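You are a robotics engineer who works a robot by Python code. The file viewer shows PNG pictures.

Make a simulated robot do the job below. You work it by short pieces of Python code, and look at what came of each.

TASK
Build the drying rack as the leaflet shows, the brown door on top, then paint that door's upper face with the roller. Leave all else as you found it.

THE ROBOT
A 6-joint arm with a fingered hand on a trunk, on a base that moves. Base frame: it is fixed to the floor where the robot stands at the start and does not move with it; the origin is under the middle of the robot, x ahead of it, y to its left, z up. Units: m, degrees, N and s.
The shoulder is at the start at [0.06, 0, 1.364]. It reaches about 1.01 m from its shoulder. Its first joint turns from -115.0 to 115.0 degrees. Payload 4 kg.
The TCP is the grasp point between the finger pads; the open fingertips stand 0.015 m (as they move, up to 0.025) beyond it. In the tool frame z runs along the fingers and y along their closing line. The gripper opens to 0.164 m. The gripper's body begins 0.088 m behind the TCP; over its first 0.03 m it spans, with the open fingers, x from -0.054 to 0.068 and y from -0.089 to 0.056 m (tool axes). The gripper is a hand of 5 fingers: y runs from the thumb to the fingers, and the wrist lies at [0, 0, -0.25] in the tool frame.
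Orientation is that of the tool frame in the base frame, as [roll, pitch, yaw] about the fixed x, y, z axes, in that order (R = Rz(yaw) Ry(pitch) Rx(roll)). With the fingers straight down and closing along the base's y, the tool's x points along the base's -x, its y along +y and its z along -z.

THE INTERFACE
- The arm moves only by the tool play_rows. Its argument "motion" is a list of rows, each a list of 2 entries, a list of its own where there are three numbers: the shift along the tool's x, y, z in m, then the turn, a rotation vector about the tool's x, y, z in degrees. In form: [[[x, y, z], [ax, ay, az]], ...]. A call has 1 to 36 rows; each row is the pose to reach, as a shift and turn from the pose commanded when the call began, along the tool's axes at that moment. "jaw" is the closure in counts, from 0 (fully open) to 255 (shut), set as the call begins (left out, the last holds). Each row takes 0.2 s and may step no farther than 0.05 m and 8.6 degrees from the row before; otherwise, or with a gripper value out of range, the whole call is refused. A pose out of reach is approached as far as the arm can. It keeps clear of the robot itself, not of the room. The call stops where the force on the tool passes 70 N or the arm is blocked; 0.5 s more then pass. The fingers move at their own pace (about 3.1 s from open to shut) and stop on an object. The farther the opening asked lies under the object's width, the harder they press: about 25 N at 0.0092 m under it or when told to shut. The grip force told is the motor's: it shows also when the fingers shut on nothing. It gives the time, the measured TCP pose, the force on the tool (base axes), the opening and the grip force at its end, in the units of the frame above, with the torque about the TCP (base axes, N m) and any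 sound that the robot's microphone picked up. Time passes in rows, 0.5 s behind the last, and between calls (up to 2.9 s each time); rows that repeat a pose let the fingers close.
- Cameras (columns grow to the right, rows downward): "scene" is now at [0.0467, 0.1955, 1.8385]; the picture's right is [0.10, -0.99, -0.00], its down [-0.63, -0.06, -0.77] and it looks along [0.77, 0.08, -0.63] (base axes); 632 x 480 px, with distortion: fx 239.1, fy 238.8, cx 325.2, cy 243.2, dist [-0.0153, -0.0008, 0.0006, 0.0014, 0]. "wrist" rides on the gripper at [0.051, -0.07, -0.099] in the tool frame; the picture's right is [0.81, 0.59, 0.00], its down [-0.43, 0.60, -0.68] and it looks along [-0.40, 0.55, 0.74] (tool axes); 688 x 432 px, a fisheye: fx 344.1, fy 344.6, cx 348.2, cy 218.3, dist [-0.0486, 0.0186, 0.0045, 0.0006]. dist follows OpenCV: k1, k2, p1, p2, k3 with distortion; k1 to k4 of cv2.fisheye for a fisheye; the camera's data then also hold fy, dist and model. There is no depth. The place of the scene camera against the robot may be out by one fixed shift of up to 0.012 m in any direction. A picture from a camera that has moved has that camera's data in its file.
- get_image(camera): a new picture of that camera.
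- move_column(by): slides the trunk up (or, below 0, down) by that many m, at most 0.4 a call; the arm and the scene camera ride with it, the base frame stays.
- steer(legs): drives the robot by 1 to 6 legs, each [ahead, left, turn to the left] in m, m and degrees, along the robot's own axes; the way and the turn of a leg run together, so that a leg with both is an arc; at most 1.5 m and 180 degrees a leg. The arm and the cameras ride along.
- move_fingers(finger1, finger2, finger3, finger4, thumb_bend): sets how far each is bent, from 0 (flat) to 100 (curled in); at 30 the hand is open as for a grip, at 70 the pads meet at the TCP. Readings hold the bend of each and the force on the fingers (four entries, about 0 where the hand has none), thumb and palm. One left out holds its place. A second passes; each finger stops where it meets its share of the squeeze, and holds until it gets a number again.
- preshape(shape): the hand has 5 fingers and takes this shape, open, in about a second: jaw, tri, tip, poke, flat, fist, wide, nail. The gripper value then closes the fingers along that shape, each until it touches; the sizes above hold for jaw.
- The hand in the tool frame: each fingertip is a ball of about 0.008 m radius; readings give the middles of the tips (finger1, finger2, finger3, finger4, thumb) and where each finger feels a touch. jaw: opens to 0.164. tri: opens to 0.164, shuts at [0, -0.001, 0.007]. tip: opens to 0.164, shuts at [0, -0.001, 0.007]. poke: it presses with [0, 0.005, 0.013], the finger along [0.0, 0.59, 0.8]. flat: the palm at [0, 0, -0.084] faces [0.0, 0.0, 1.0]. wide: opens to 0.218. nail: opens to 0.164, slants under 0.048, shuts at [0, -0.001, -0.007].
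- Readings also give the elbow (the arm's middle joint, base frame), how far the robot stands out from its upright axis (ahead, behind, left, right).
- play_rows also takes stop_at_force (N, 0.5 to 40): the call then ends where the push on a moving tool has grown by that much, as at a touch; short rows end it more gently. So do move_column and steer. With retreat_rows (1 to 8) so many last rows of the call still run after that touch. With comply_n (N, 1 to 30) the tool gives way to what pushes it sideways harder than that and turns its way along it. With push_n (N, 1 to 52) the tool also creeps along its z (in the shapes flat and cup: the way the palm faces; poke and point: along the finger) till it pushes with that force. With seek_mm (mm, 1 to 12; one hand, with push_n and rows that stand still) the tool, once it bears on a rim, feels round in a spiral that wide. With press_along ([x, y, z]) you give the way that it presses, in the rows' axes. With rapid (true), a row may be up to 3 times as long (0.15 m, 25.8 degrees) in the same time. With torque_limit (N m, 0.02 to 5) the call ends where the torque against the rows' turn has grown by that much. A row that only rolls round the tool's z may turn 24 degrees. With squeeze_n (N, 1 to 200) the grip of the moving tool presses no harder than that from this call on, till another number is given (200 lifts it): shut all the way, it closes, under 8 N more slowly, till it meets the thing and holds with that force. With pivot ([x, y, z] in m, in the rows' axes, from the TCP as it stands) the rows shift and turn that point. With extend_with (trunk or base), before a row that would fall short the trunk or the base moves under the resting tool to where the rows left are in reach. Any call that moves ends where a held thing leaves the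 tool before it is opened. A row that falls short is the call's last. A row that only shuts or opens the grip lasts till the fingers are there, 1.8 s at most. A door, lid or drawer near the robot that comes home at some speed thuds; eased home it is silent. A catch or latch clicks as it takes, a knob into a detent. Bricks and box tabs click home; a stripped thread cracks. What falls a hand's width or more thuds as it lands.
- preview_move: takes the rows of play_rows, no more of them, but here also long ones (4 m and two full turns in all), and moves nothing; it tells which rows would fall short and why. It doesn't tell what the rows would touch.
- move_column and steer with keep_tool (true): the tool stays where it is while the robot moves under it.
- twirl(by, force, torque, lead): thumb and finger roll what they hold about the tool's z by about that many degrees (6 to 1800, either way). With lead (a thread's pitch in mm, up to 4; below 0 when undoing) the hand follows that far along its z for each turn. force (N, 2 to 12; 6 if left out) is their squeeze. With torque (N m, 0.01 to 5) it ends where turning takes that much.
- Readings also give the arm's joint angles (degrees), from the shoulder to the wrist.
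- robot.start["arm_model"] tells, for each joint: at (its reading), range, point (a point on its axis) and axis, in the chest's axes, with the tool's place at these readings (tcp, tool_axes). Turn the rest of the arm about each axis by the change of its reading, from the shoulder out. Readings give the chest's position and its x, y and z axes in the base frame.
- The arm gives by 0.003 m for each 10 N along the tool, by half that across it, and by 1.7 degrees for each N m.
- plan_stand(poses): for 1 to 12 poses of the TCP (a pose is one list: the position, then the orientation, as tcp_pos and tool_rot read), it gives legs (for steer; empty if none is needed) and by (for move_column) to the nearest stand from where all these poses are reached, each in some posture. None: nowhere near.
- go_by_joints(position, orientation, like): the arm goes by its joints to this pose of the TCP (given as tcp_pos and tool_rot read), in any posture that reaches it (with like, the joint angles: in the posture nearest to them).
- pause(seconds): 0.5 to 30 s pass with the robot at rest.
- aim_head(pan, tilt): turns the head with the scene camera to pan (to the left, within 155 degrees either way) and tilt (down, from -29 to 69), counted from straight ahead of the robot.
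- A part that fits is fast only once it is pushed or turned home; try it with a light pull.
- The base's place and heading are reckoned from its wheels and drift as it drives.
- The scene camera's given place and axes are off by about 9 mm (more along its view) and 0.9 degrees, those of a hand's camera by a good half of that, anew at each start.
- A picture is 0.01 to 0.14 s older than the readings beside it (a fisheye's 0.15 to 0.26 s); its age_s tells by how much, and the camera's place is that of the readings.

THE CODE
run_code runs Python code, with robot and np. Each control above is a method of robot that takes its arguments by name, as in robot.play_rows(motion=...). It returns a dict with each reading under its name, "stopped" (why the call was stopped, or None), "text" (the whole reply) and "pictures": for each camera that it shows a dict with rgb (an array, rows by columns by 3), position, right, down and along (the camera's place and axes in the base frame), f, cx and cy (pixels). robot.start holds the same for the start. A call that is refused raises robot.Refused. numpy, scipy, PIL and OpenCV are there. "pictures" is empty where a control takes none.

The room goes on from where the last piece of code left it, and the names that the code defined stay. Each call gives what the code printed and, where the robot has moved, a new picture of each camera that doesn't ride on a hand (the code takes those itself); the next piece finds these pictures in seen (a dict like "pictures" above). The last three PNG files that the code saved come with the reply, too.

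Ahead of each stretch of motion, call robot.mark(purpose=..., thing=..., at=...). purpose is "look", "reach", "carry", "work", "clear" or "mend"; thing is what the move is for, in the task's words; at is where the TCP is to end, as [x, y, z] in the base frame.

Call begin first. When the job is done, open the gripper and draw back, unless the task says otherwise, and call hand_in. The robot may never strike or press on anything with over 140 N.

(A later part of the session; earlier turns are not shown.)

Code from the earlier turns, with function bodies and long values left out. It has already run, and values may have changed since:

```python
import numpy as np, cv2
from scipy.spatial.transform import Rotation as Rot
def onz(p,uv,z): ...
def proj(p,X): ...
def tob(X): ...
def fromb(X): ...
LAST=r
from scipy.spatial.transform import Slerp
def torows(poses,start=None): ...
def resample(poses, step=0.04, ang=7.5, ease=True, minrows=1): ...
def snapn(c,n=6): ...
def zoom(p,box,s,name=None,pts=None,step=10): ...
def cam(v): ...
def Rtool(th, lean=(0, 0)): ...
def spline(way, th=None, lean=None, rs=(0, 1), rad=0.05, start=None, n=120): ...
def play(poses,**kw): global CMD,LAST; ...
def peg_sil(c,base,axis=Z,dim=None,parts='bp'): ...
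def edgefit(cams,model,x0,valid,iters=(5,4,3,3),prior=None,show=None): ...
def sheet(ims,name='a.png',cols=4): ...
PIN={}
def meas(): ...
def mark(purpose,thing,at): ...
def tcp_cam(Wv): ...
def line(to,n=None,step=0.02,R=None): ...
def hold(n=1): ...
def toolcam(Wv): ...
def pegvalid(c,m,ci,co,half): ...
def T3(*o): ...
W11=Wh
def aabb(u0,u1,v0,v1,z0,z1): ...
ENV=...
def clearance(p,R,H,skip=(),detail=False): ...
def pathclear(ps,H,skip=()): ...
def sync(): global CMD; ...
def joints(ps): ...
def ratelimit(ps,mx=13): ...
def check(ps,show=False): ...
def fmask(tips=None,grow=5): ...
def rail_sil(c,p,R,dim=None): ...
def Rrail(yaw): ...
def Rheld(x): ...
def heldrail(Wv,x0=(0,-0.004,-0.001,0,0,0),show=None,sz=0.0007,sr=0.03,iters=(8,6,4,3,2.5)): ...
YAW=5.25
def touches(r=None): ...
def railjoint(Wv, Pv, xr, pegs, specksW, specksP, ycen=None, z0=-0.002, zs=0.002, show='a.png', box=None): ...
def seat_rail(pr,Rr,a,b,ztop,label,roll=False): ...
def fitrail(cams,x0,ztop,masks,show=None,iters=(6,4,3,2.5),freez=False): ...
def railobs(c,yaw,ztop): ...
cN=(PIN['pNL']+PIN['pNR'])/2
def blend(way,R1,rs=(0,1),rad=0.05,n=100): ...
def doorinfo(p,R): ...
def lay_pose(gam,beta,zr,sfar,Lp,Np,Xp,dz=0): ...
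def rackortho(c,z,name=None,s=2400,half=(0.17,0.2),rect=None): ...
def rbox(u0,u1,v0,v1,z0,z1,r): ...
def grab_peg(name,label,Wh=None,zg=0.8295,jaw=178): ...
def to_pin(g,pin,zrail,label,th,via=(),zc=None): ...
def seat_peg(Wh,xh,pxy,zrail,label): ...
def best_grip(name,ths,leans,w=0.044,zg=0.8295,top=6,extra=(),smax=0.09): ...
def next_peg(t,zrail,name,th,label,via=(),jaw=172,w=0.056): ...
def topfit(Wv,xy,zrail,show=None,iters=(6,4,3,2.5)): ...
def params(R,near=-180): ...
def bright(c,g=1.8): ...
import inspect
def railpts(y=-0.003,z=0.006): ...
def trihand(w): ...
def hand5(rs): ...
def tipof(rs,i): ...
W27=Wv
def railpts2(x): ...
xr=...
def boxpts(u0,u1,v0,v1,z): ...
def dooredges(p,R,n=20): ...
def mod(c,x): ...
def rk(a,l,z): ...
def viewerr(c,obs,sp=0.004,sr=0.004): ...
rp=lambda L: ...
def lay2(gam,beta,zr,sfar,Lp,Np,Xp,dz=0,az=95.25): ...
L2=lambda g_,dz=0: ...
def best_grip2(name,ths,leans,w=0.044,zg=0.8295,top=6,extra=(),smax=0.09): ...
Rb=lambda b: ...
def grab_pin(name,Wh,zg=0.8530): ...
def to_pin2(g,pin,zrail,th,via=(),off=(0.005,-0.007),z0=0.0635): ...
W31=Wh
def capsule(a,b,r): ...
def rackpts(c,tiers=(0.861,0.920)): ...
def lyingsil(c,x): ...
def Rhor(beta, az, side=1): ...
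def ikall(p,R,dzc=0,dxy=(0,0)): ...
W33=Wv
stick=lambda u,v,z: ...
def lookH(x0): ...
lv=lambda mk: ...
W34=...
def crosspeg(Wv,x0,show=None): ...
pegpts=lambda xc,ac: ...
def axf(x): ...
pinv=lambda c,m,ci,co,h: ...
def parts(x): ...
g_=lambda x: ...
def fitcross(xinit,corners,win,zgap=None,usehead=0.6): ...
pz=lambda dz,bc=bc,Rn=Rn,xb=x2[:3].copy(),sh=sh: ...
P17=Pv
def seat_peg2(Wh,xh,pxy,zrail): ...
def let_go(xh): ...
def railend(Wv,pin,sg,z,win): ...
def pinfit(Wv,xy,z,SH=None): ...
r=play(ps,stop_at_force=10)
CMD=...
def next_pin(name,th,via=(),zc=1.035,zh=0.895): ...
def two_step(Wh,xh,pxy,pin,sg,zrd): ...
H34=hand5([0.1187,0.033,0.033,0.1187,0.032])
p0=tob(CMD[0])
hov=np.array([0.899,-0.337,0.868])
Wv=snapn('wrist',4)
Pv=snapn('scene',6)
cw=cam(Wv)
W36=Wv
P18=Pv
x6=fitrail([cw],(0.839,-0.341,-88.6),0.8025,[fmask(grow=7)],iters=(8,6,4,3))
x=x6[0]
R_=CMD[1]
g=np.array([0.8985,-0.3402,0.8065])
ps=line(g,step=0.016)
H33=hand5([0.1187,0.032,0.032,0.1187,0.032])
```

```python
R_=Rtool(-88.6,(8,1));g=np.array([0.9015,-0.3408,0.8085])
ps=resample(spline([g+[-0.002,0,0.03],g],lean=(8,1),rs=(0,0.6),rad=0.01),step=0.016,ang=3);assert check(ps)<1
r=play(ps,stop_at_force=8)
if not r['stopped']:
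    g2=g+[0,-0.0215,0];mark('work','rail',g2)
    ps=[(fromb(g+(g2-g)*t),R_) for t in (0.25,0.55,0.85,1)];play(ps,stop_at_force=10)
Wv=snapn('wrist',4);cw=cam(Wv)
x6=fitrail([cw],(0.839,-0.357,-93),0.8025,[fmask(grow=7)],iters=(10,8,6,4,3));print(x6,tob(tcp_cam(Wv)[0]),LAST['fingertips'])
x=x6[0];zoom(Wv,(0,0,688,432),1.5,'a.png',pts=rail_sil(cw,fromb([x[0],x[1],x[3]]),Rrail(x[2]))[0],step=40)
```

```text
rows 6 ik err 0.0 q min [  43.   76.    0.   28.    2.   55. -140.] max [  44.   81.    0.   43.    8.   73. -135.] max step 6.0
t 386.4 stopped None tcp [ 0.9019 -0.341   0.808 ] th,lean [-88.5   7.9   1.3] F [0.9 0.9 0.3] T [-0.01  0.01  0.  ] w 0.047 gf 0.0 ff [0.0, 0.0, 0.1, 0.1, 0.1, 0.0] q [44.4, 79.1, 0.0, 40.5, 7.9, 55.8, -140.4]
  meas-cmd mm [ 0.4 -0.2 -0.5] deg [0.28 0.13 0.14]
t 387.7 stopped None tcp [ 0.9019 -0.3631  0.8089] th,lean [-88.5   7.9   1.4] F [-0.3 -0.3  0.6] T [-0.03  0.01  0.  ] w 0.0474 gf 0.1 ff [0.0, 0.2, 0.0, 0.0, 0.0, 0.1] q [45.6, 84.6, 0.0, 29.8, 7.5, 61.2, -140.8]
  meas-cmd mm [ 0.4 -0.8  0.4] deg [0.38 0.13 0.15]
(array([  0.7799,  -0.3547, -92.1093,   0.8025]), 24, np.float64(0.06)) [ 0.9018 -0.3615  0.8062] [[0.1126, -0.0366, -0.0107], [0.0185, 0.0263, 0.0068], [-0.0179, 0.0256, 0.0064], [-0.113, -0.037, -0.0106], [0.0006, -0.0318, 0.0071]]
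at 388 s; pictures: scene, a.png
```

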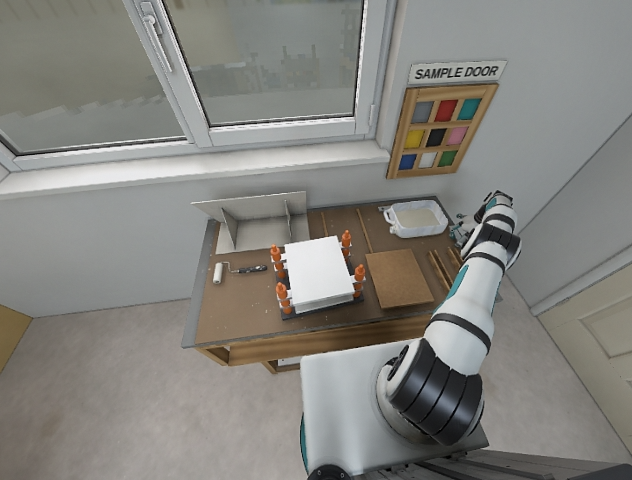

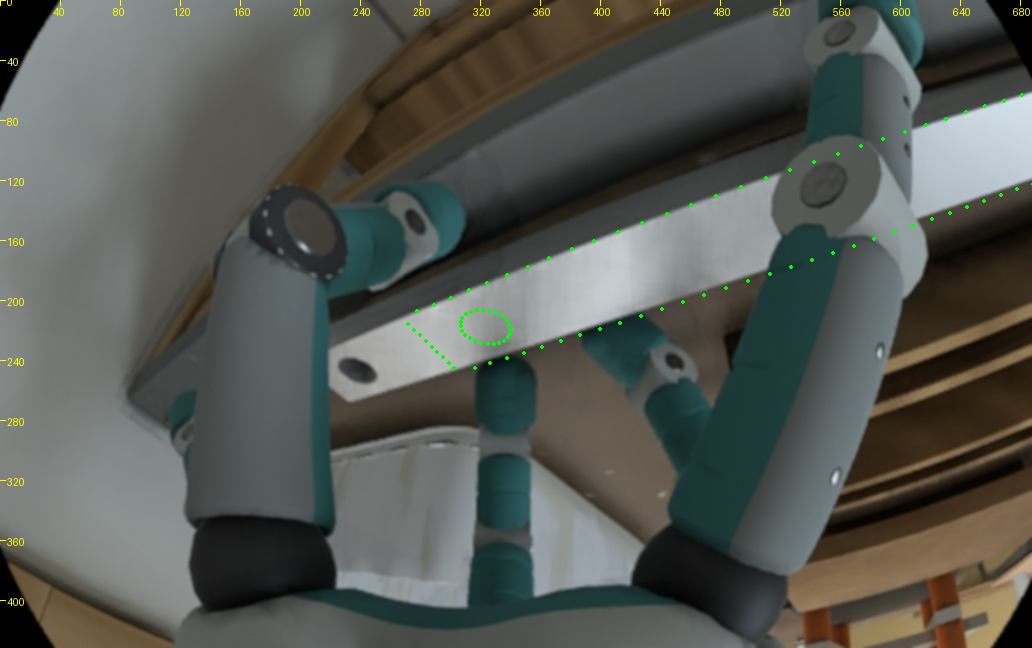

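```python
xz=fitrail([cw],(0.839,-0.3569,-92.1),0.8025,[fmask(grow=7)],iters=(4,3,3),freez=True);print(xz)
zt=xz[0][3];hf=tob(onz(cw,[(237.6,246.6)],zt))[0];print(hf)
yaw=xz[0][2];dv=np.array([np.cos(np.radians(yaw+90)),np.sin(np.radians(yaw+90))]);c6=xz[0][:2]+dv*((hf[:2]-xz[0][:2])@dv-0.13);print(c6)
off=tob(CMD[0]-tcp_cam(Wv)[0]);print(off)
ENV['rail6']=railobs(c6,yaw,0.80)
g=np.r_[c6+[0,-0.0045],zt+0.0018]+off*[1,1,0.7];R_=Rtool(yaw,(0,2));print(g,clearance(fromb(g-[0,0,0.003]),R_,H33,(),True))
assert abs(c6[0]-0.839)<0.01 and 0.802<g[2]<0.808
mark('reach','rail',g)
ps=resample(blend([g+[0.015,0,0.0015],g],R_,rad=0.01),step=0.018,ang=3);assert check(ps)<1
play(ps);assert np.linalg.norm(LAST['force'])<6
play(hold(1),jaw=255);print(LAST['fingertips'])
Wv=snapn('wrist',3);xr=heldrail(Wv,x0=(0,-0.0025,0.001,0,0,0),sz=0.0015)
zoom(Wv,(0,0,688,432),1.5,'a.png',pts=rail_sil(toolcam(Wv),xr[:3],Rheld(xr))[0],step=40)
```

```text
(array([  0.843 ,  -0.3524, -92.1038,   0.7958]), 54, np.float64(0.07))
[ 0.9728 -0.3575  0.7958]
[ 0.8429 -0.3524]
[-0.0003 -0.0008  0.0023]
[ 0.8425 -0.3577  0.7993] [('bench', -0.0056, 4), ('rail6', -0.0021, 1), ('slat4', 0.0017, 1), ('slat3', 0.0228, 1)]
Traceback (most recent call last):
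  File "code186", line 8, in <module>
    assert abs(c6[0]-0.839)<0.01 and 0.802<g[2]<0.808
           ^^^^^^^^^^^^^^^^^^^^^^^^^^^^^^^^^^^^^^^^^^
AssertionError
at 388 s; pictures: none, as the robot has not moved
```

```python
c6=np.array([0.839,-0.3560]);yaw=-92.1;ENV['rail6']=railobs(c6,yaw,0.80)
g=np.array([0.8385,-0.3612,0.8043]);R_=Rtool(yaw,(0,1));print(clearance(fromb(g-[0,0,0.003]),R_,H33,(),True))
mark('reach','rail',g)
ps=resample(blend([g+[0.015,0,0.0015],g],R_,rad=0.01),step=0.018,ang=3);assert check(ps)<1
play(ps);assert np.linalg.norm(LAST['force'])<7
play(hold(1),jaw=255);print(LAST['fingertips'])
Wv=snapn('wrist',3);xr=heldrail(Wv,x0=(0,-0.0025,0.001,0,0,0),sz=0.0015)
zoom(Wv,(0,0,688,432),1.5,'a.png',pts=rail_sil(toolcam(Wv),xr[:3],Rheld(xr))[0],step=40)
```

```text
[('rail6', -0.0021, 1), ('bench', 0.0005, 4), ('slat4', 0.0061, 1), ('slat3', 0.0274, 1)]
rows 5 ik err 0.0 q min [  46.   78.    0.   30.    1.   59. -141.] max [  47.   84.    0.   44.    7.   60. -136.] max step 4.0
t 389.2 stopped None tcp [ 0.8397 -0.3619  0.804 ] th,lean [-91.9  -0.1   1.3] F [-0.   0.6 -0.8] T [-0.02  0.01 -0.02] w 0.0471 gf 0.0 ff [0.1, 0.2, 0.2, 0.0, 0.1, 0.0] q [47.2, 77.8, 0.0, 43.3, 1.0, 59.7, -136.2]
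  meas-cmd mm [ 1.2 -0.7 -0.3] deg [0.3  0.05 0.24]
t 390.9 stopped None tcp [ 0.839  -0.3616  0.8029] th,lean [-91.8  -0.2   1.3] F [-0.4 -0.5 -1. ] T [0.02 0.01 0.01] w 0.0286 gf 24.8 ff [0.1, 12.4, 12.2, 0.0, 24.5, 0.0] q [47.2, 77.9, 0.0, 43.3, 1.0, 59.6, -136.2]
  > mean force: [0.4, 0.38, 1.26]
  > touch: [-, [0.0089, 0.0128, 0.0052], [-0.0079, 0.0132, 0.0056], -, [-0.0002, -0.0148, 0.0066]]
  meas-cmd mm [ 0.5 -0.4 -1.4] deg [0.31 0.15 0.34]
[[0.101, -0.0326, -0.0004], [0.0084, 0.0177, 0.0056], [-0.008, 0.0164, 0.005], [-0.1015, -0.0325, -0.0005], [-0.001, -0.0199, 0.0058]]
held rail [1.8585 0.875  4.3069] rot [-0.0578 -0.1001  0.3805] 52 0.07
at 391 s; pictures: scene, a.png
```

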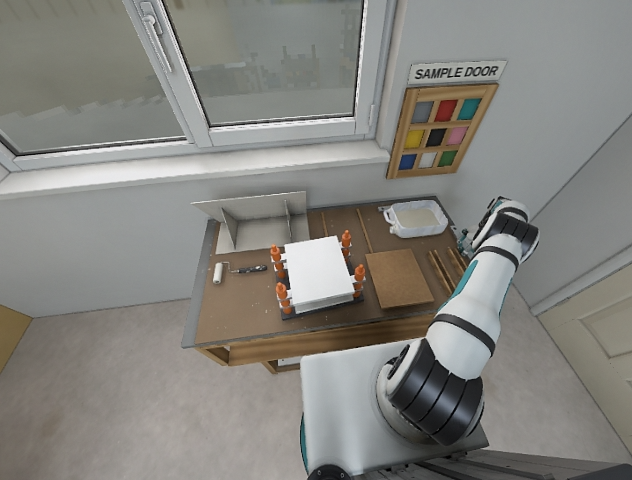

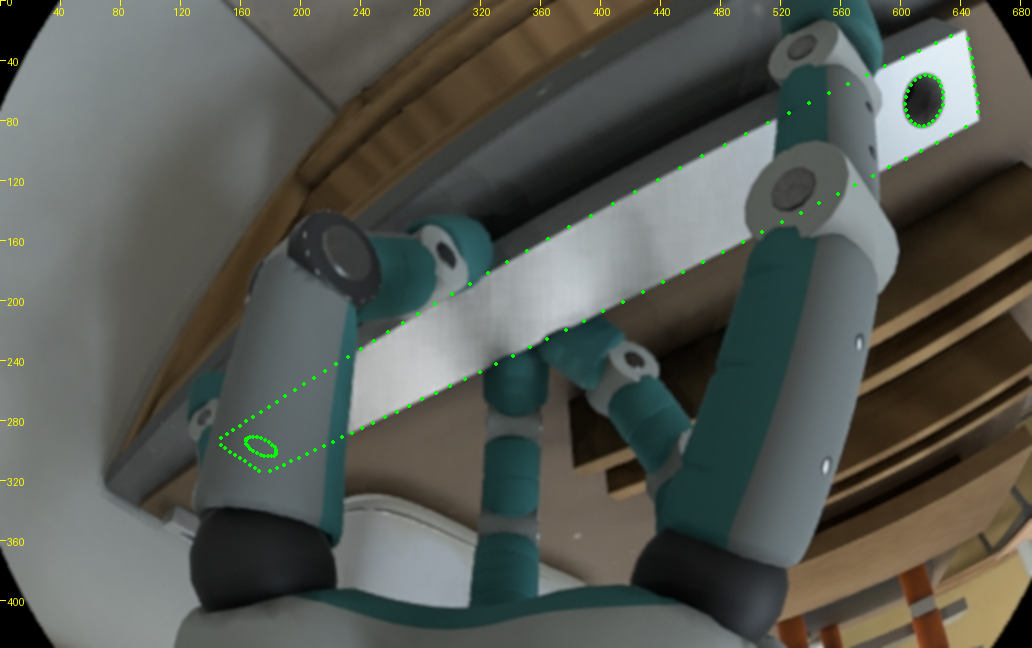

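```python
ENV.pop('rail6',None)
xr0=np.array([0.001,-0.001,0.002,0,0,0.0066]);HR=np.r_[hand5([0.095,0.0195,0.0195,0.095,0.0216]),railpts2(xr0)]
p0=tob(CMD[0]);tgt=np.r_[cN+[0.001,-0.002],1.029]
ps=resample(spline([p0+[-0.005,0.005,0.09],[0.76,-0.13,1.02],[0.715,0.10,1.05],np.r_[tgt[:2]-[0,0.015],1.048],tgt],th=-180+YAW,lean=(0,0),rs=(0.18,0.7),rad=0.05),step=0.042)
ps=ratelimit(ps);assert check(ps)<1;assert pathclear(ps[1:],HR,('bench',))>0.008
print(robot.preview_move(motion=torows(ps))['text'][:40])
mark('carry','rail',tgt-[0,0,0.047])
play(ps[:2])
if LAST['grip_width']>0.026:
    play(ps[2:])
    Wv=snapn('wrist',4);Pv=snapn('scene',6)
    xr=heldrail(Wv,x0=xr0,sz=0.001)
    HOLES_OK=(1,-1)
    pegs3=[np.r_[PIN[k],0.920] for k in ('pNR','pNL','pFR','pFL')]
    tch=touches();yc=((tch[1][1]+tch[2][1])/2+tch[4][1])/2;print(yc)
    xj,pr,Rr,pt,Rt=railjoint(Wv,Pv,xr,pegs3,['t2'],['t1','t2','t3','t5'],ycen=yc,z0=xr[2],zs=0.002)
```

```text
rows 22 ik err 0.0 q min [ -21.   -0.    0.   44.   -0.   44. -136.] max [ 47.  78.   0. 134.   1.  60.  15.] max step 12.0
clearance 20 [('t3NR', 0.0196, 9), ('t3NL', 0.0199, 9), ('door2', 0.0775, 9), ('t2NR', 0.0785, 9)]
every row is in reach
fingertips at the 
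t 391.8 stopped None tcp [ 0.8366 -0.3554  0.8666] th,lean [-91.9   0.    1.2] F [ 0.3  1.1 -1.9] T [-0.01  0.01  0.02] w 0.028 gf 24.8 ff [0.0, 13.6, 13.3, 0.1, 26.8, 0.0] q [47.0, 68.4, 0.0, 51.8, 1.0, 60.6, -136.1]
  > touch: [-, [0.009, 0.0112, 0.0049], [-0.0092, 0.0121, 0.0055], -, [0.0002, -0.0163, 0.0061]]
  meas-cmd mm [ 2.5 -0.7 -1.9] deg [ 0.2  -0.04  0.24]
t 397.0 stopped None tcp [0.7064 0.2925 1.0278] th,lean [-174.7   -0.3    0.2] F [ 1.1  0.4 -1.5] T [-0.02 -0.03 -0.04] w 0.0279 gf 24.8 ff [0.1, 14.5, 14.3, 0.1, 28.9, 0.0] q [-19.9, 4.6, 0.0, 131.5, 0.4, 43.9, 13.8]
  > touch: [-, [0.0123, 0.0111, 0.0058], [-0.0114, 0.0116, 0.0056], -, [0.0002, -0.0172, 0.0059]]
  meas-cmd mm [ 0.6 -0.1 -1.2] deg [0.17 0.32 0.09]
held rail [-1.4343 -2.8881  2.0788] rot [ 3.2908 -0.4626 -0.1535] 58 0.16
-0.0029250000000000005
rail in tool [ 0.4878 -0.8169  5.3669] [ 0.9382 -0.3043 -0.2669] | wrist err [-0.3128 -0.4873 -1.6416] [ 0.0388 -0.0928 -0.0881] | head err [-1.5214  0.8174  1.1768] [ 0.0473  0.1426 -0.171 ]
n [58, 47, 0, 27, 5, 32, 0, 48, 23, 34] specks [] 2 holes [(1, [-0.1, -0.08]), (-1, [0.18, -0.13])] cost 22.4
holes at [0.6934 0.4213 1.0214] [0.7185 0.1625 1.0215] tcp [0.7068 0.2915 1.0268] cmd [0.7058 0.2926 1.029 ]
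at 397 s; pictures: scene, a.png
```

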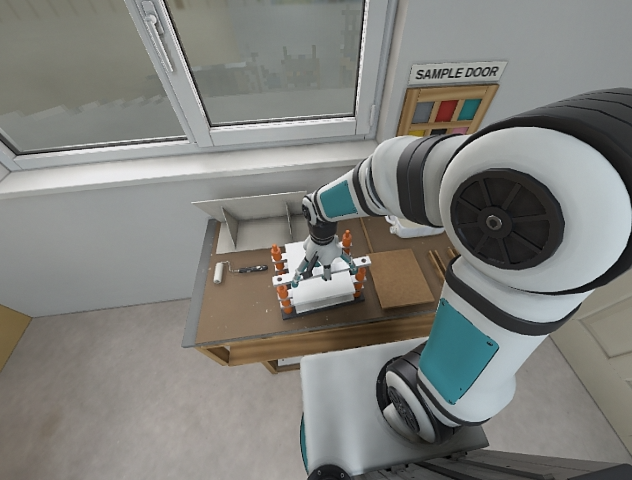

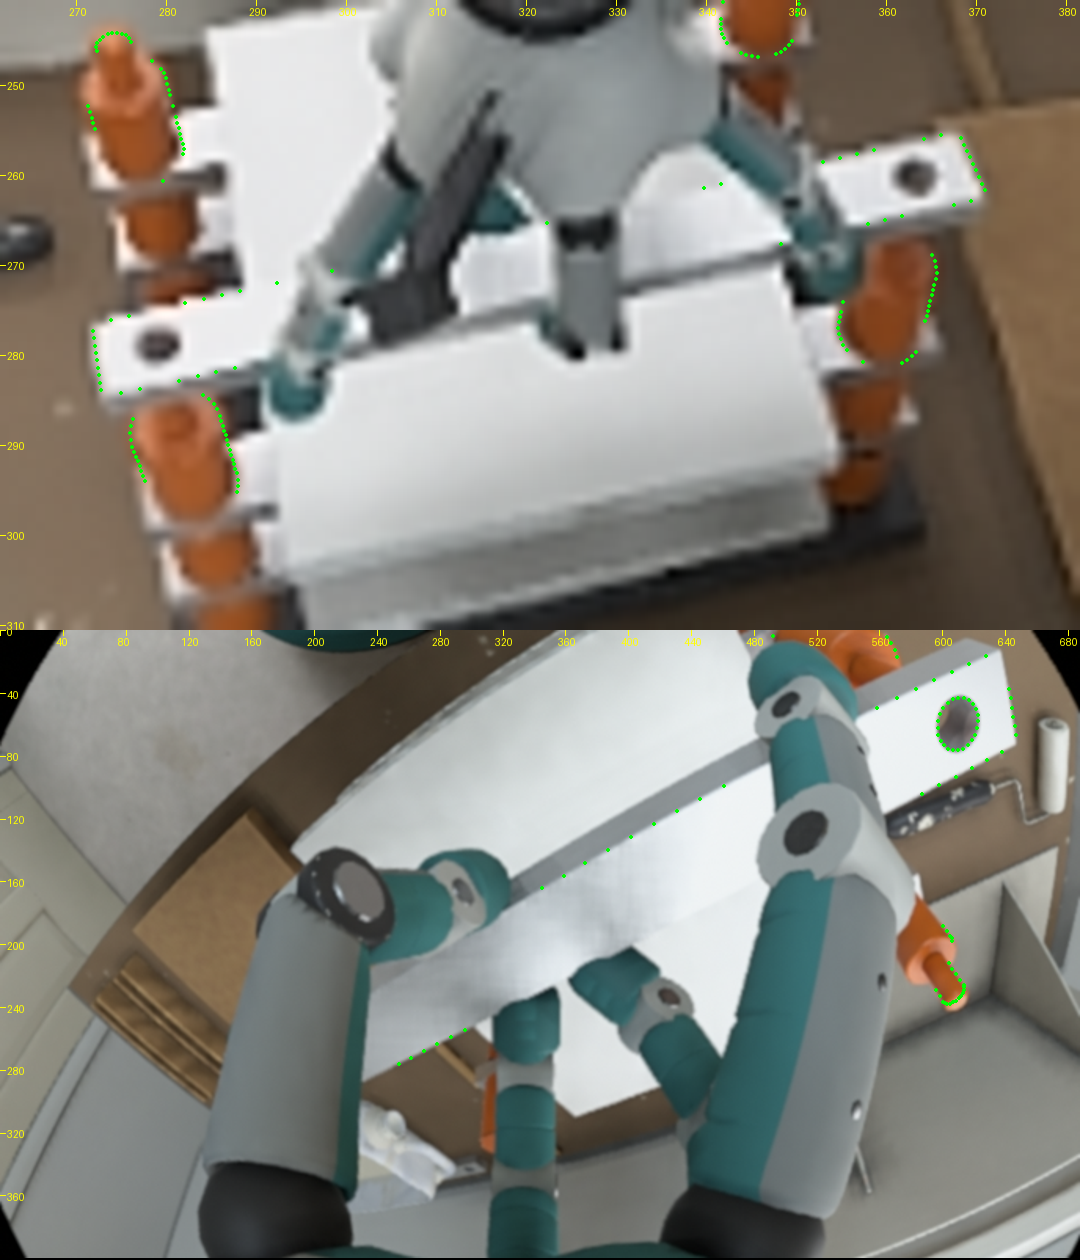

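```python
pn,Rn=seat_rail(pr,Rr,PIN['pNL']+[0.0003,0.0004],PIN['pNR']+[0.0003,0.0],0.980,'rail')
Wv=snapn('wrist',3);Pv=snapn('scene',6)
zoom(Wv,(0,0,688,432),1.5,'b.png',step=40);zoom(Pv,(255,220,385,325),8,'a.png')
```

```text
turn [ 0.0116  0.001  -0.352 ] shift [-0.8626  2.9295  0.0002] seat tcp [0.7049 0.2956 0.9875]
rows 11 ik err 0.0 q min [-20.   5.   0. 132.   0.  37.  14.] max [-20.  10.   0. 133.   0.  44.  15.] max step 1.0
t 399.3 stopped stopped in row 9: the force on the tool changed by as much as was asked; the commanded pose now lies on the row's line, as far along as the tool got tcp [0.7052 0.2951 1.0013] th,lean [-175.     0.    -0.1] F [-0.3 -0.  -1.8] T [ 0.   -0.01  0.03] w 0.0295 gf 24.5 ff [0.1, 11.8, 11.9, 0.1, 22.8, 0.1] q [-20.6, 7.9, 0.0, 132.6, 0.0, 39.4, 15.1]
  > touch: [-, [0.0064, 0.0124, 0.0044], [-0.0067, 0.0116, 0.0034], -, [-0.0005, -0.0164, 0.0042]]
  > stopped in row 9: the force on the tool changed by as much as was asked; the commanded pose now lies on the row's line, as far along as the tool got
at 399 s; pictures: scene, b.png, a.png
```

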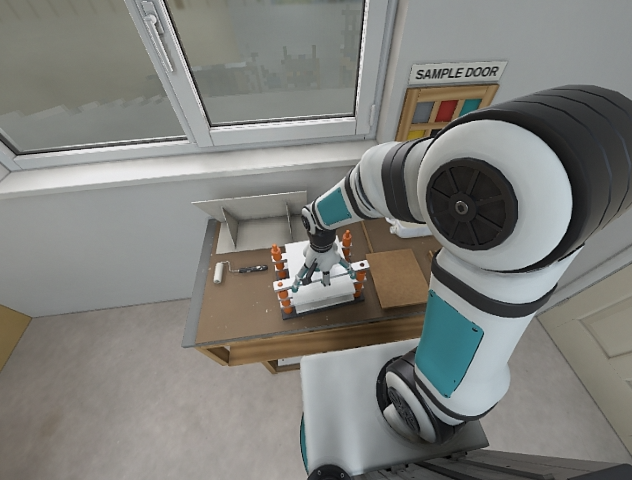

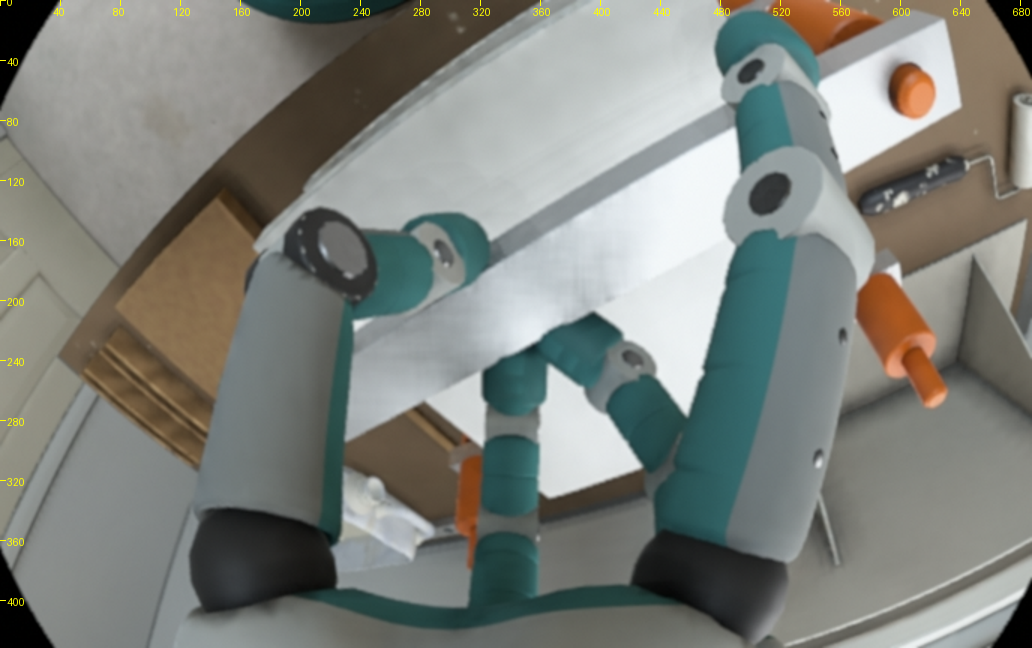

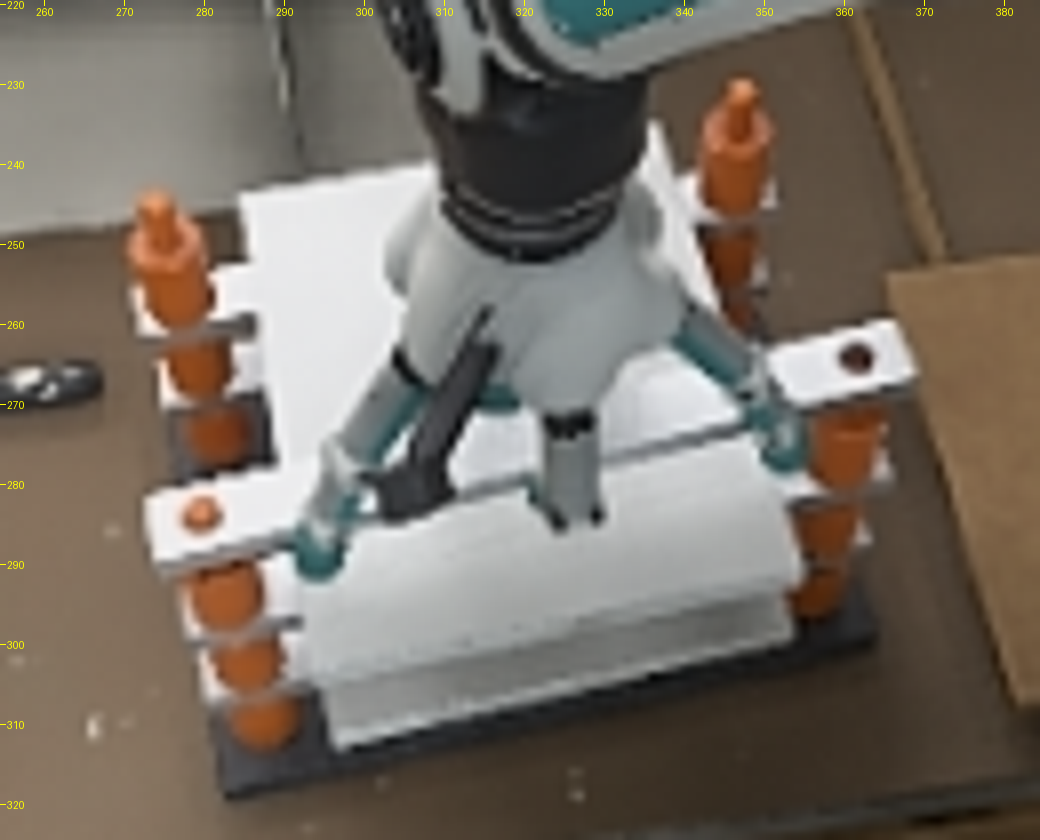

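```python
sync();CMD=(CMD[0],Rn)
Wv=snapn('wrist',6);Pv=snapn('scene',12)
xr2=heldrail(Wv,x0=[0.0,-0.002,0.003,0.0,-0.06,0.0],sz=0.002)
HOLES_OK=(-1,)
xj,pr,Rr,pt,Rt=railjoint(Wv,Pv,xr2,pegs3[2:],['t2'],['t1','t2','t3','t5'],ycen=-0.0022,z0=xr2[2],zs=0.002)
# pin tops as the head saw them before, against the same far pegs
def tiltfit(c,xy):
    return edgefit([c],lambda c,x:peg_sil(c,fromb([x[0],x[1],0.920])),xy,pegvalid,iters=(2,2,2))
for nm,Pq in (('P18',P18),('P17',P17),('now',Pv)):
    print(nm,[(k,((tiltfit(cam(Pq),PIN[k])[0]-PIN[k])*1000).round(1).tolist()) for k in ('pNR','pFR','pFL','pNL') if not(nm=='P17' and k[2]=='L')])
sheet([zoom(P18,(348,252,374,286),24),zoom(Pv,(348,252,374,286),24)],'b.png',cols=2)
```

```text
sync [-0.   0.1  0.5]
held rail [ 0.219  -0.1622  3.8695] rot [ 0.1211 -2.6749 -0.0634] 51 0.11
rail in tool [ 0.3643 -0.017   4.1385] [-0.07   -2.6316 -0.1103] | wrist err [ 0.1562 -1.0552 -1.1982] [-0.0483  0.0972 -0.0501] | head err [-1.4681 -0.4654  0.1317] [-0.0029  0.0721 -0.007 ]
n [52, 46, 0, 39, 33, 35] specks [('t2', -0.3, 0.0)] 2 holes [(-1, [0.08, -0.01])] cost 14.0
holes at [0.6943 0.424  0.9893] [0.7175 0.1653 1.0016] tcp [0.706  0.2943 0.9996] cmd [0.7051 0.2952 1.0018]
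P18 [('pNR', [5.9, 0.3]), ('pFR', [5.9, -0.7]), ('pFL', [-1.4, 0.5]), ('pNL', [5.6, -0.4])]
P17 [('pNR', [6.2, 0.1]), ('pFR', [5.4, -0.3])]
now [('pNR', [5.2, -0.5]), ('pFR', [5.2, -0.6]), ('pFL', [-1.3, -0.1]), ('pNL', [4.6, -0.6])]
at 399 s; pictures: scene, a.png, b.png
```

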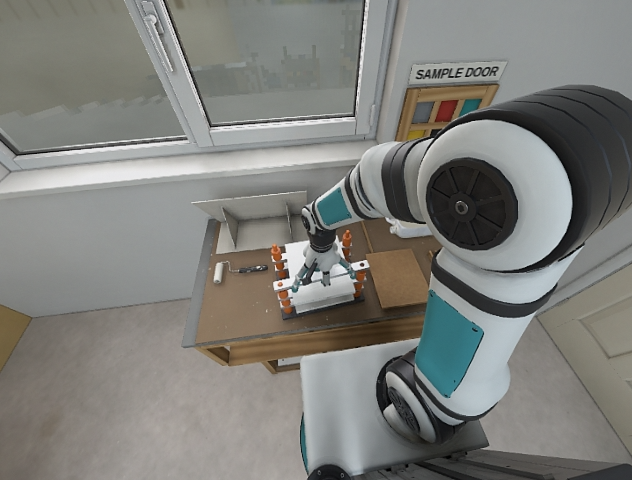

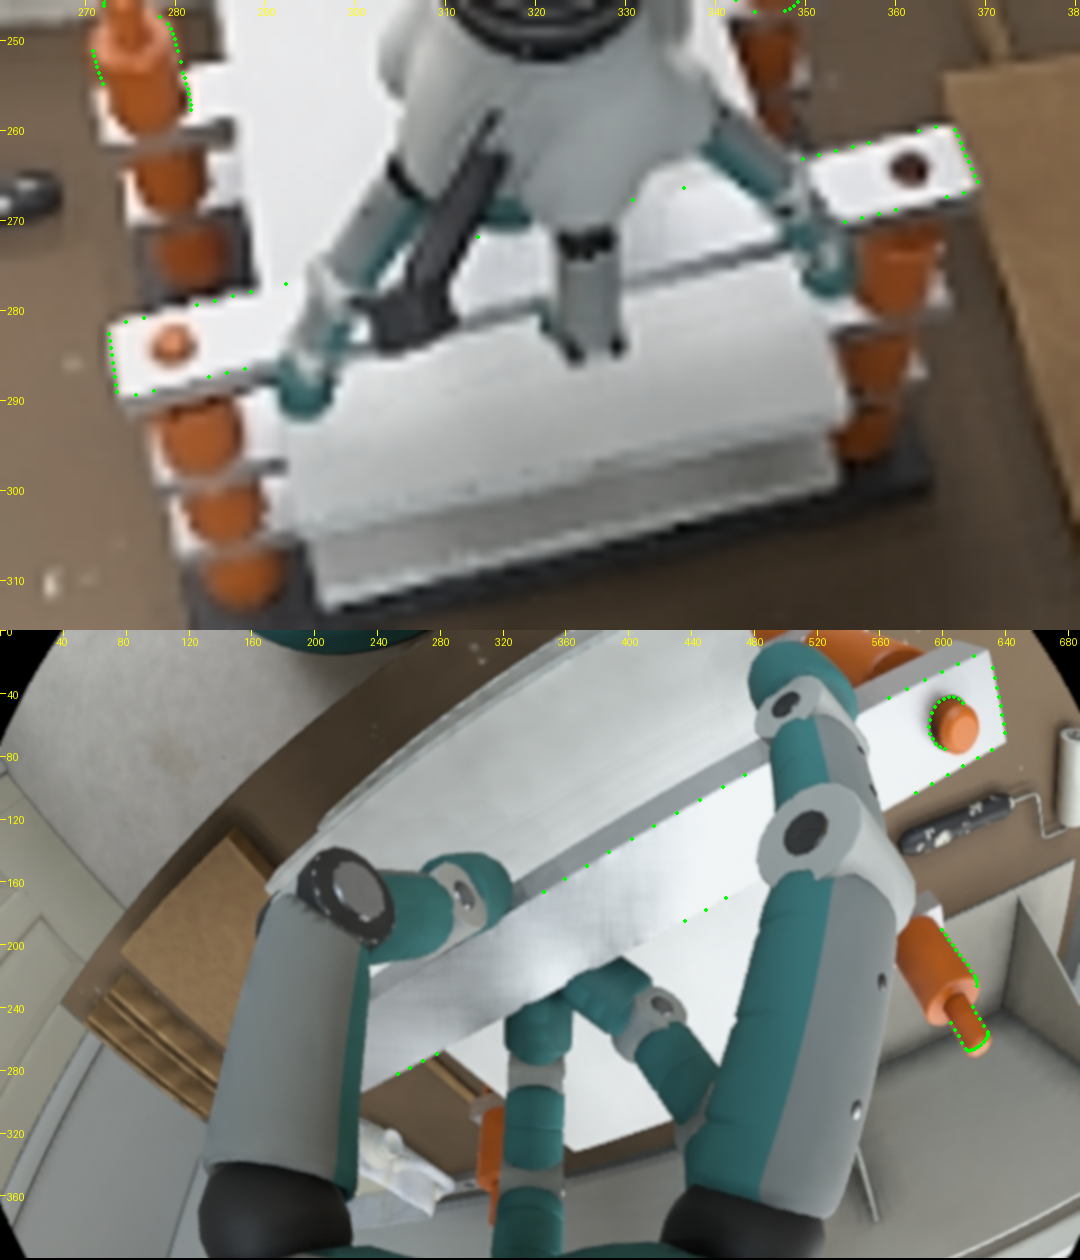

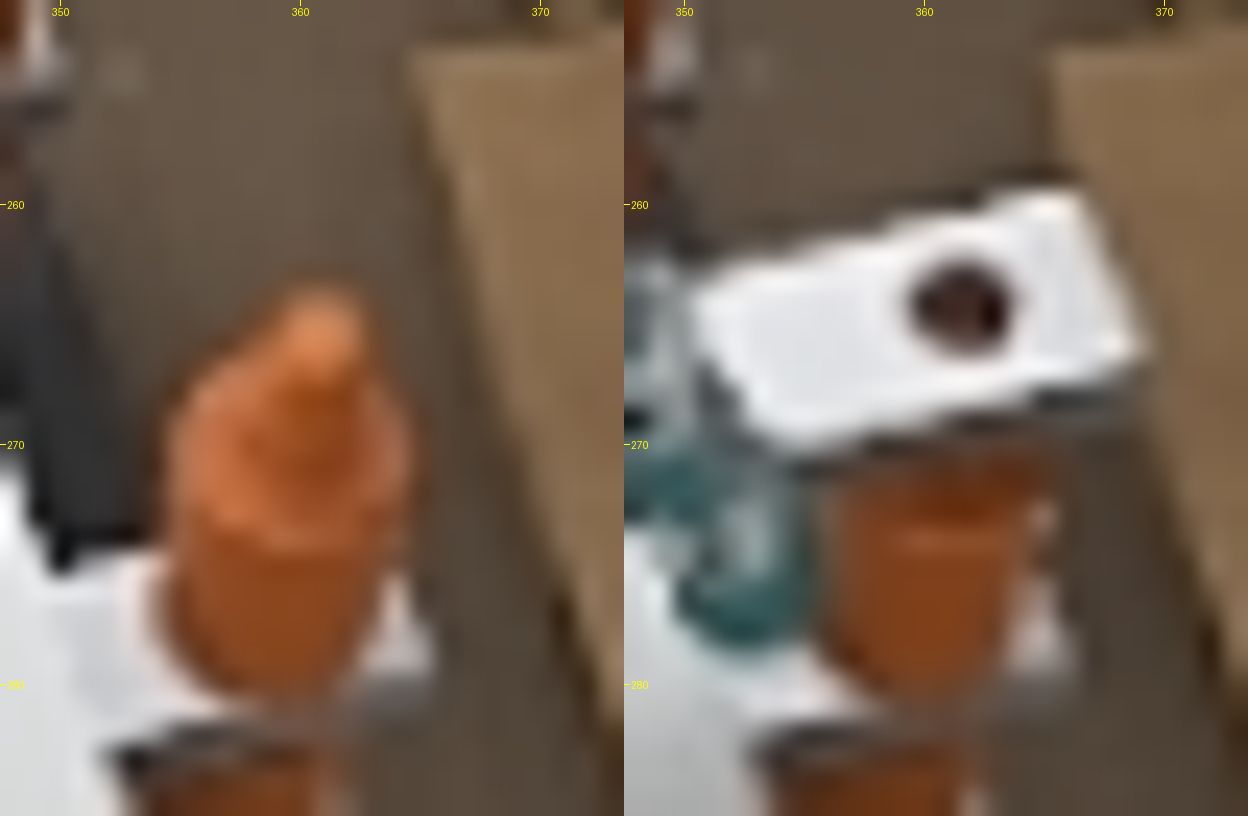

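```python
k=np.cross(Rr[:,0],Rr[:,0]*[1,1,0]/np.linalg.norm(Rr[:2,0]));Rm=Rot.from_rotvec(k).as_matrix();Rn=Rm@CMD[1];print(np.degrees(tob(k)))
p0_=CMD[0].copy();z0_=tob(pr)[2];pn=lambda z,p0_=p0_,pr=pr,Rm=Rm:pr+Rm@(p0_-pr)+[0,0,z-pr[2]]
sl=Slerp([0,1],Rot.from_matrix([CMD[1],Rn]))
ps=[(pn(z0_-0.002),sl(0.4).as_matrix()),(pn(z0_-0.005),sl(0.8).as_matrix())]+[(pn(z),Rn) for z in (0.987,0.984,0.9815,0.9795)]
r=play(ps,stop_at_force=12);print('above',(meas()[0]-pn(0.980))*1000)
if r['stopped']: sync();CMD=(CMD[0],Rn)
Wv=snapn('wrist',3);Pv=snapn('scene',6)
zoom(Wv,(0,0,688,432),1.5,'b.png',step=40);zoom(Pv,(255,220,385,325),8,'a.png')
```

```text
[2.6973 0.2419 0.    ]
t 401.1 stopped None tcp [0.7068 0.2936 0.9864] th,lean [-175.    -0.2    2.5] F [ 0.1 -0.1  1.7] T [-0.    0.01 -0.01] w 0.0289 gf 25.1 ff [0.1, 13.8, 14.5, 0.1, 27.3, 0.0] q [-18.8, 9.6, 0.0, 133.5, 4.2, 36.4, 10.1]
  > touch: [-, [0.0092, 0.0111, 0.0056], [-0.0088, 0.011, 0.0046], -, [-0.0008, -0.0174, 0.0057]]
  meas-cmd mm [ 1.7 -1.3  0.5] deg [-0.22 -0.03  0.14]
above [ 1.0527 -1.8586  0.0168]
at 401 s; pictures: scene, b.png, a.png
```

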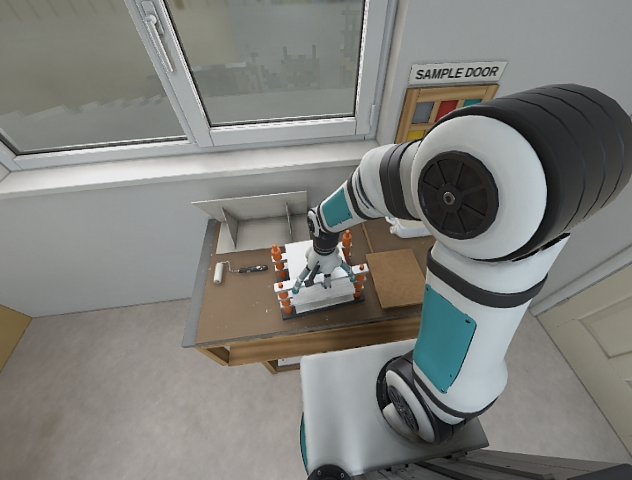

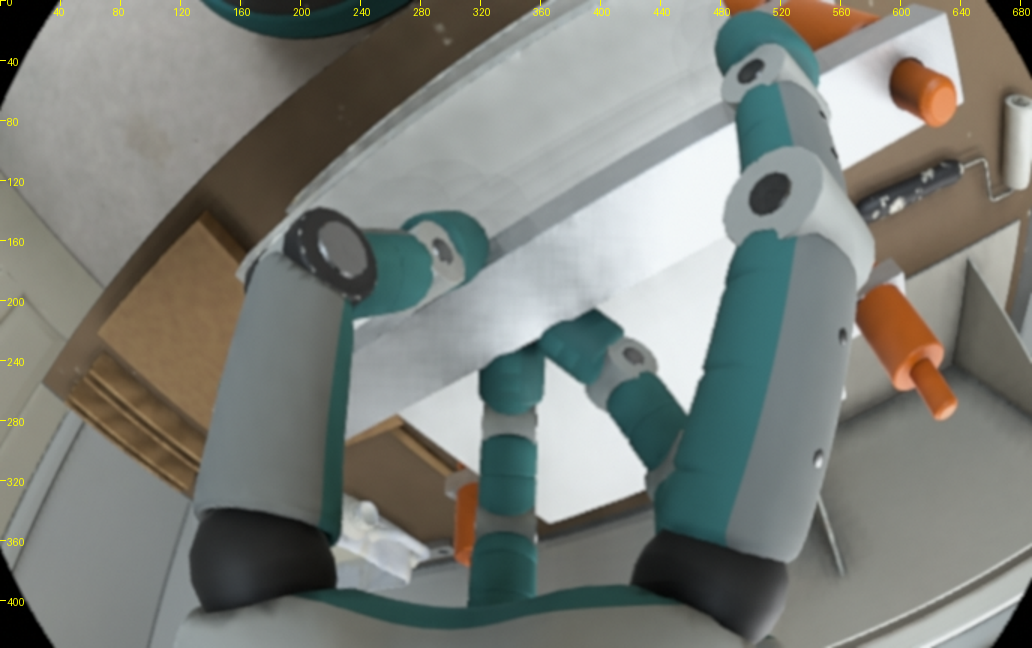

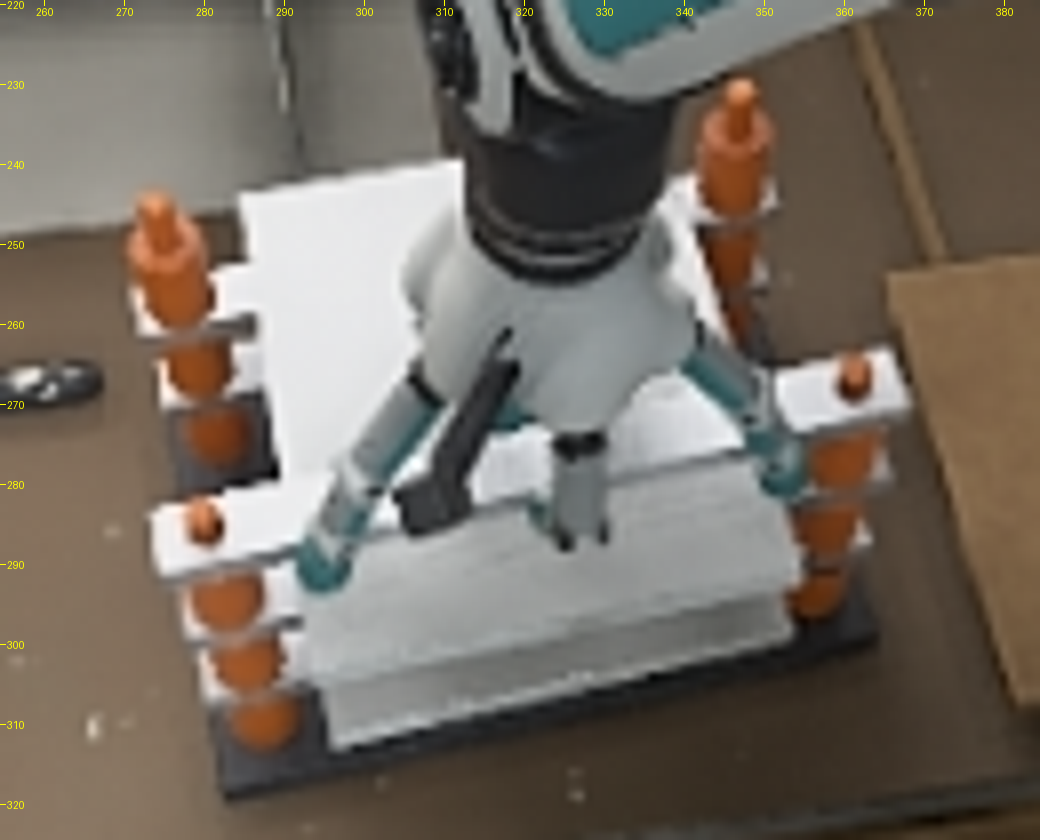

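```python
ENV['railN3']=railobs(cN,YAW,0.979)
sheet([zoom(W11,(120,100,520,400),2.6,step=20)],'a.png',cols=1)
sheet([zoom(W34,(210,260,470,400),4,step=20),zoom(W33,(220,170,480,330),4,step=20)],'b.png',cols=1)
print(inspect.getclosurevars(ENV['sill']).nonlocals,inspect.getclosurevars(ENV['wall']).nonlocals,inspect.getclosurevars(ENV['wallR']).nonlocals,inspect.getclosurevars(ENV['trayhandle']).nonlocals,inspect.getclosurevars(ENV['spout']).nonlocals,inspect.getclosurevars(ENV['br1']).nonlocals,inspect.getclosurevars(ENV['br2']).nonlocals)
```

```text
{'R': array([[1., 0., 0.],
       [0., 1., 0.],
       [0., 0., 1.]]), 'c': array([1.28  , 0.77  , 1.0825]), 'h': array([0.12  , 0.83  , 0.0225])} {'R': array([[1., 0., 0.],
       [0., 1., 0.],
       [0., 0., 1.]]), 'c': array([1.3075, 0.5   , 0.55  ]), 'h': array([0.0925, 1.5   , 0.55  ])} {'R': array([[1., 0., 0.],
       [0., 1., 0.],
       [0., 0., 1.]]), 'c': array([ 1.295, -0.525,  1.575]), 'h': array([0.105, 0.475, 0.625])} {'R': array([[1., 0., 0.],
       [0., 1., 0.],
       [0., 0., 1.]]), 'c': array([ 1.0675, -0.0735,  0.82  ]), 'h': array([0.0475, 0.0165, 0.012 ])} {'R': array([[1., 0., 0.],
       [0., 1., 0.],
       [0., 0., 1.]]), 'c': array([ 0.992 , -0.074 ,  0.8185]), 'h': array([0.02  , 0.016 , 0.0215])} {'v': 0.387} {'v': 0.636}
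at 401 s; pictures: a.png, b.png
```

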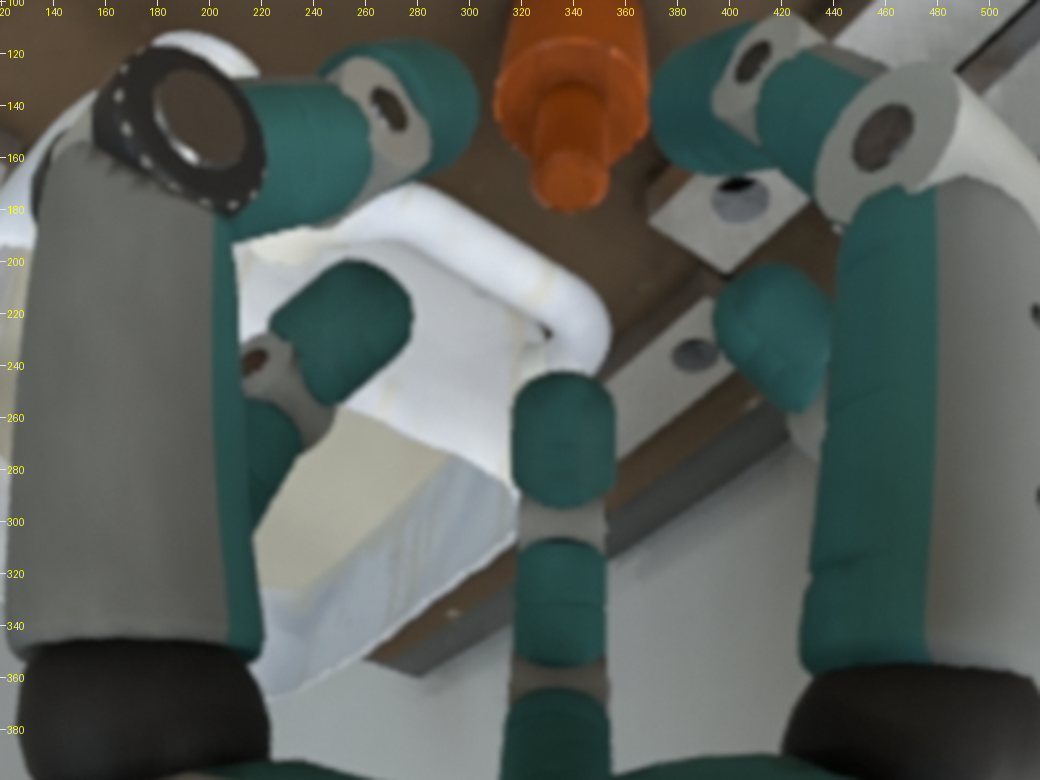

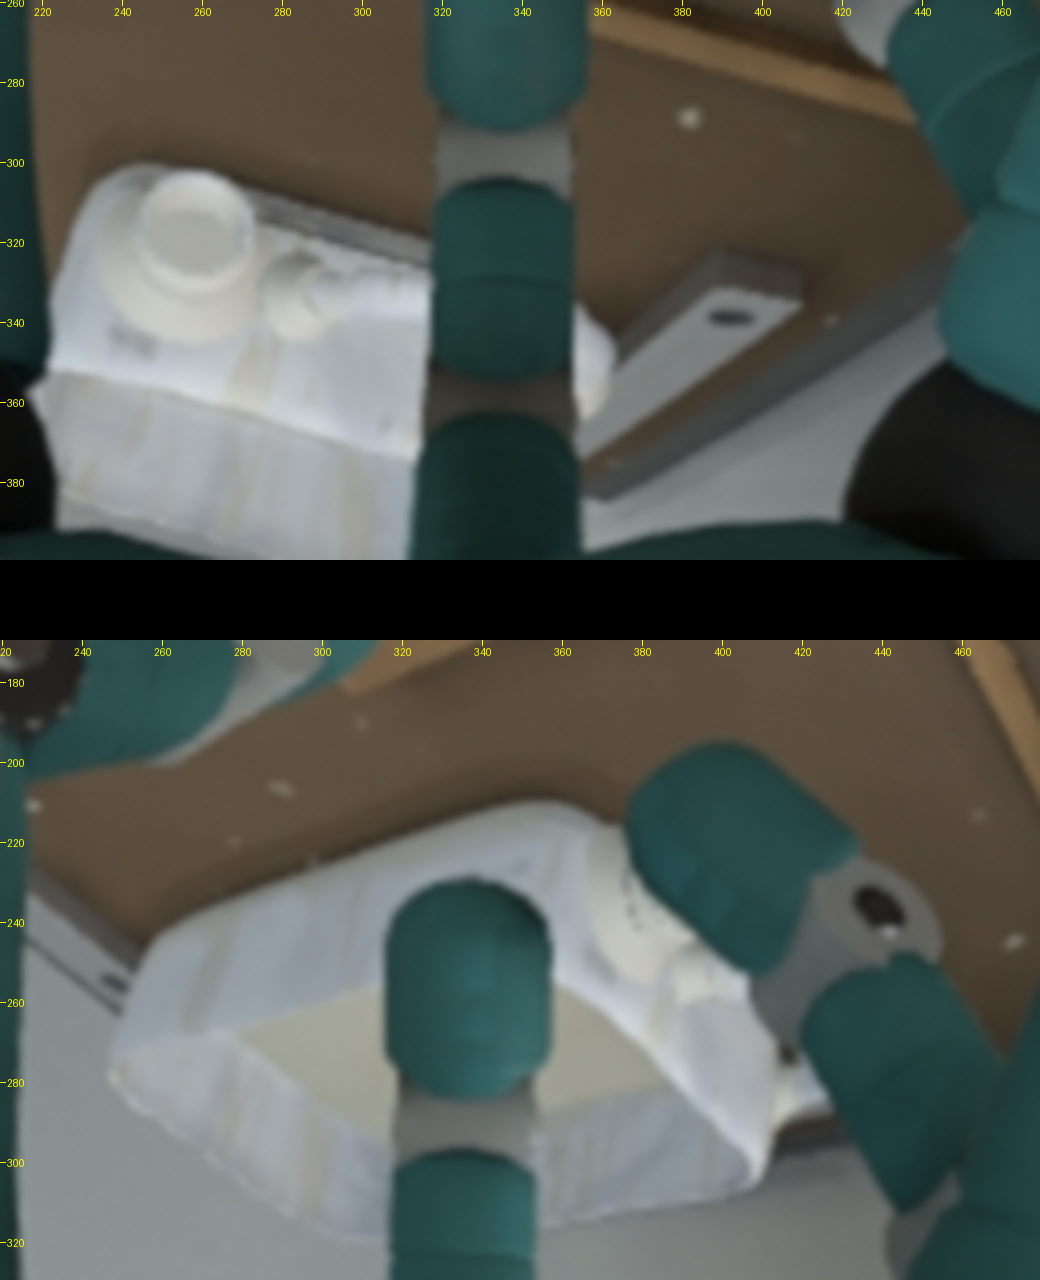

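```python
print('hole',T3((W11,(386.5,236)),(W34,(392,339))))
print('corner',T3((W11,(281,359.5)),(W34,(361,384.5))))
print('grey edge',tob(onz(cam(W11),[(353,315),(422,270)],0.788)),'brown edge',tob(onz(cam(W11),[(353,297),(412,257),(262,353)],0.788)))
print('rail edges W11',tob(onz(cam(W11),[(356,246),(392,214),(358,276),(400,243)],0.802)).round(4))
print('rail edges W34',tob(onz(cam(W34),[(364,353),(389.5,331),(409.5,335.5),(355,374)],0.802)).round(4))
sheet([zoom(W27,(260,280,480,400),4.5,step=20),zoom(P17,(370,150,480,215),9)],'a.png',cols=1)
sheet([zoom(W36,(40,200,240,400),4.5,step=20)],'b.png',cols=1)
sheet([zoom(W31,(300,60,688,400),2.7,step=20)],'c.png',cols=1)
```

```text
hole (array([ 1.1499, -0.0741,  0.8005]), [(-0.6, -0.6), (0.4, 0.4)])
corner (array([ 1.2201, -0.3848,  0.7791]), [(-0.6, -0.6), (0.5, 0.4)])
grey edge [[ 1.2143 -0.1989  0.788 ]
 [ 1.2174 -0.097   0.788 ]] brown edge [[ 1.1924 -0.1706  0.788 ]
 [ 1.1962 -0.0894  0.788 ]
 [ 1.1819 -0.367   0.788 ]]
rail edges W11 [[ 1.1378 -0.0964  0.802 ]
 [ 1.1377 -0.0537  0.802 ]
 [ 1.1631 -0.1258  0.802 ]
 [ 1.1635 -0.0726  0.802 ]]
rail edges W34 [[ 1.136  -0.1356  0.802 ]
 [ 1.1353 -0.0497  0.802 ]
 [ 1.161  -0.0502  0.802 ]
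 [ 1.1595 -0.241   0.802 ]]
at 401 s; pictures: a.png, b.png, c.png
```

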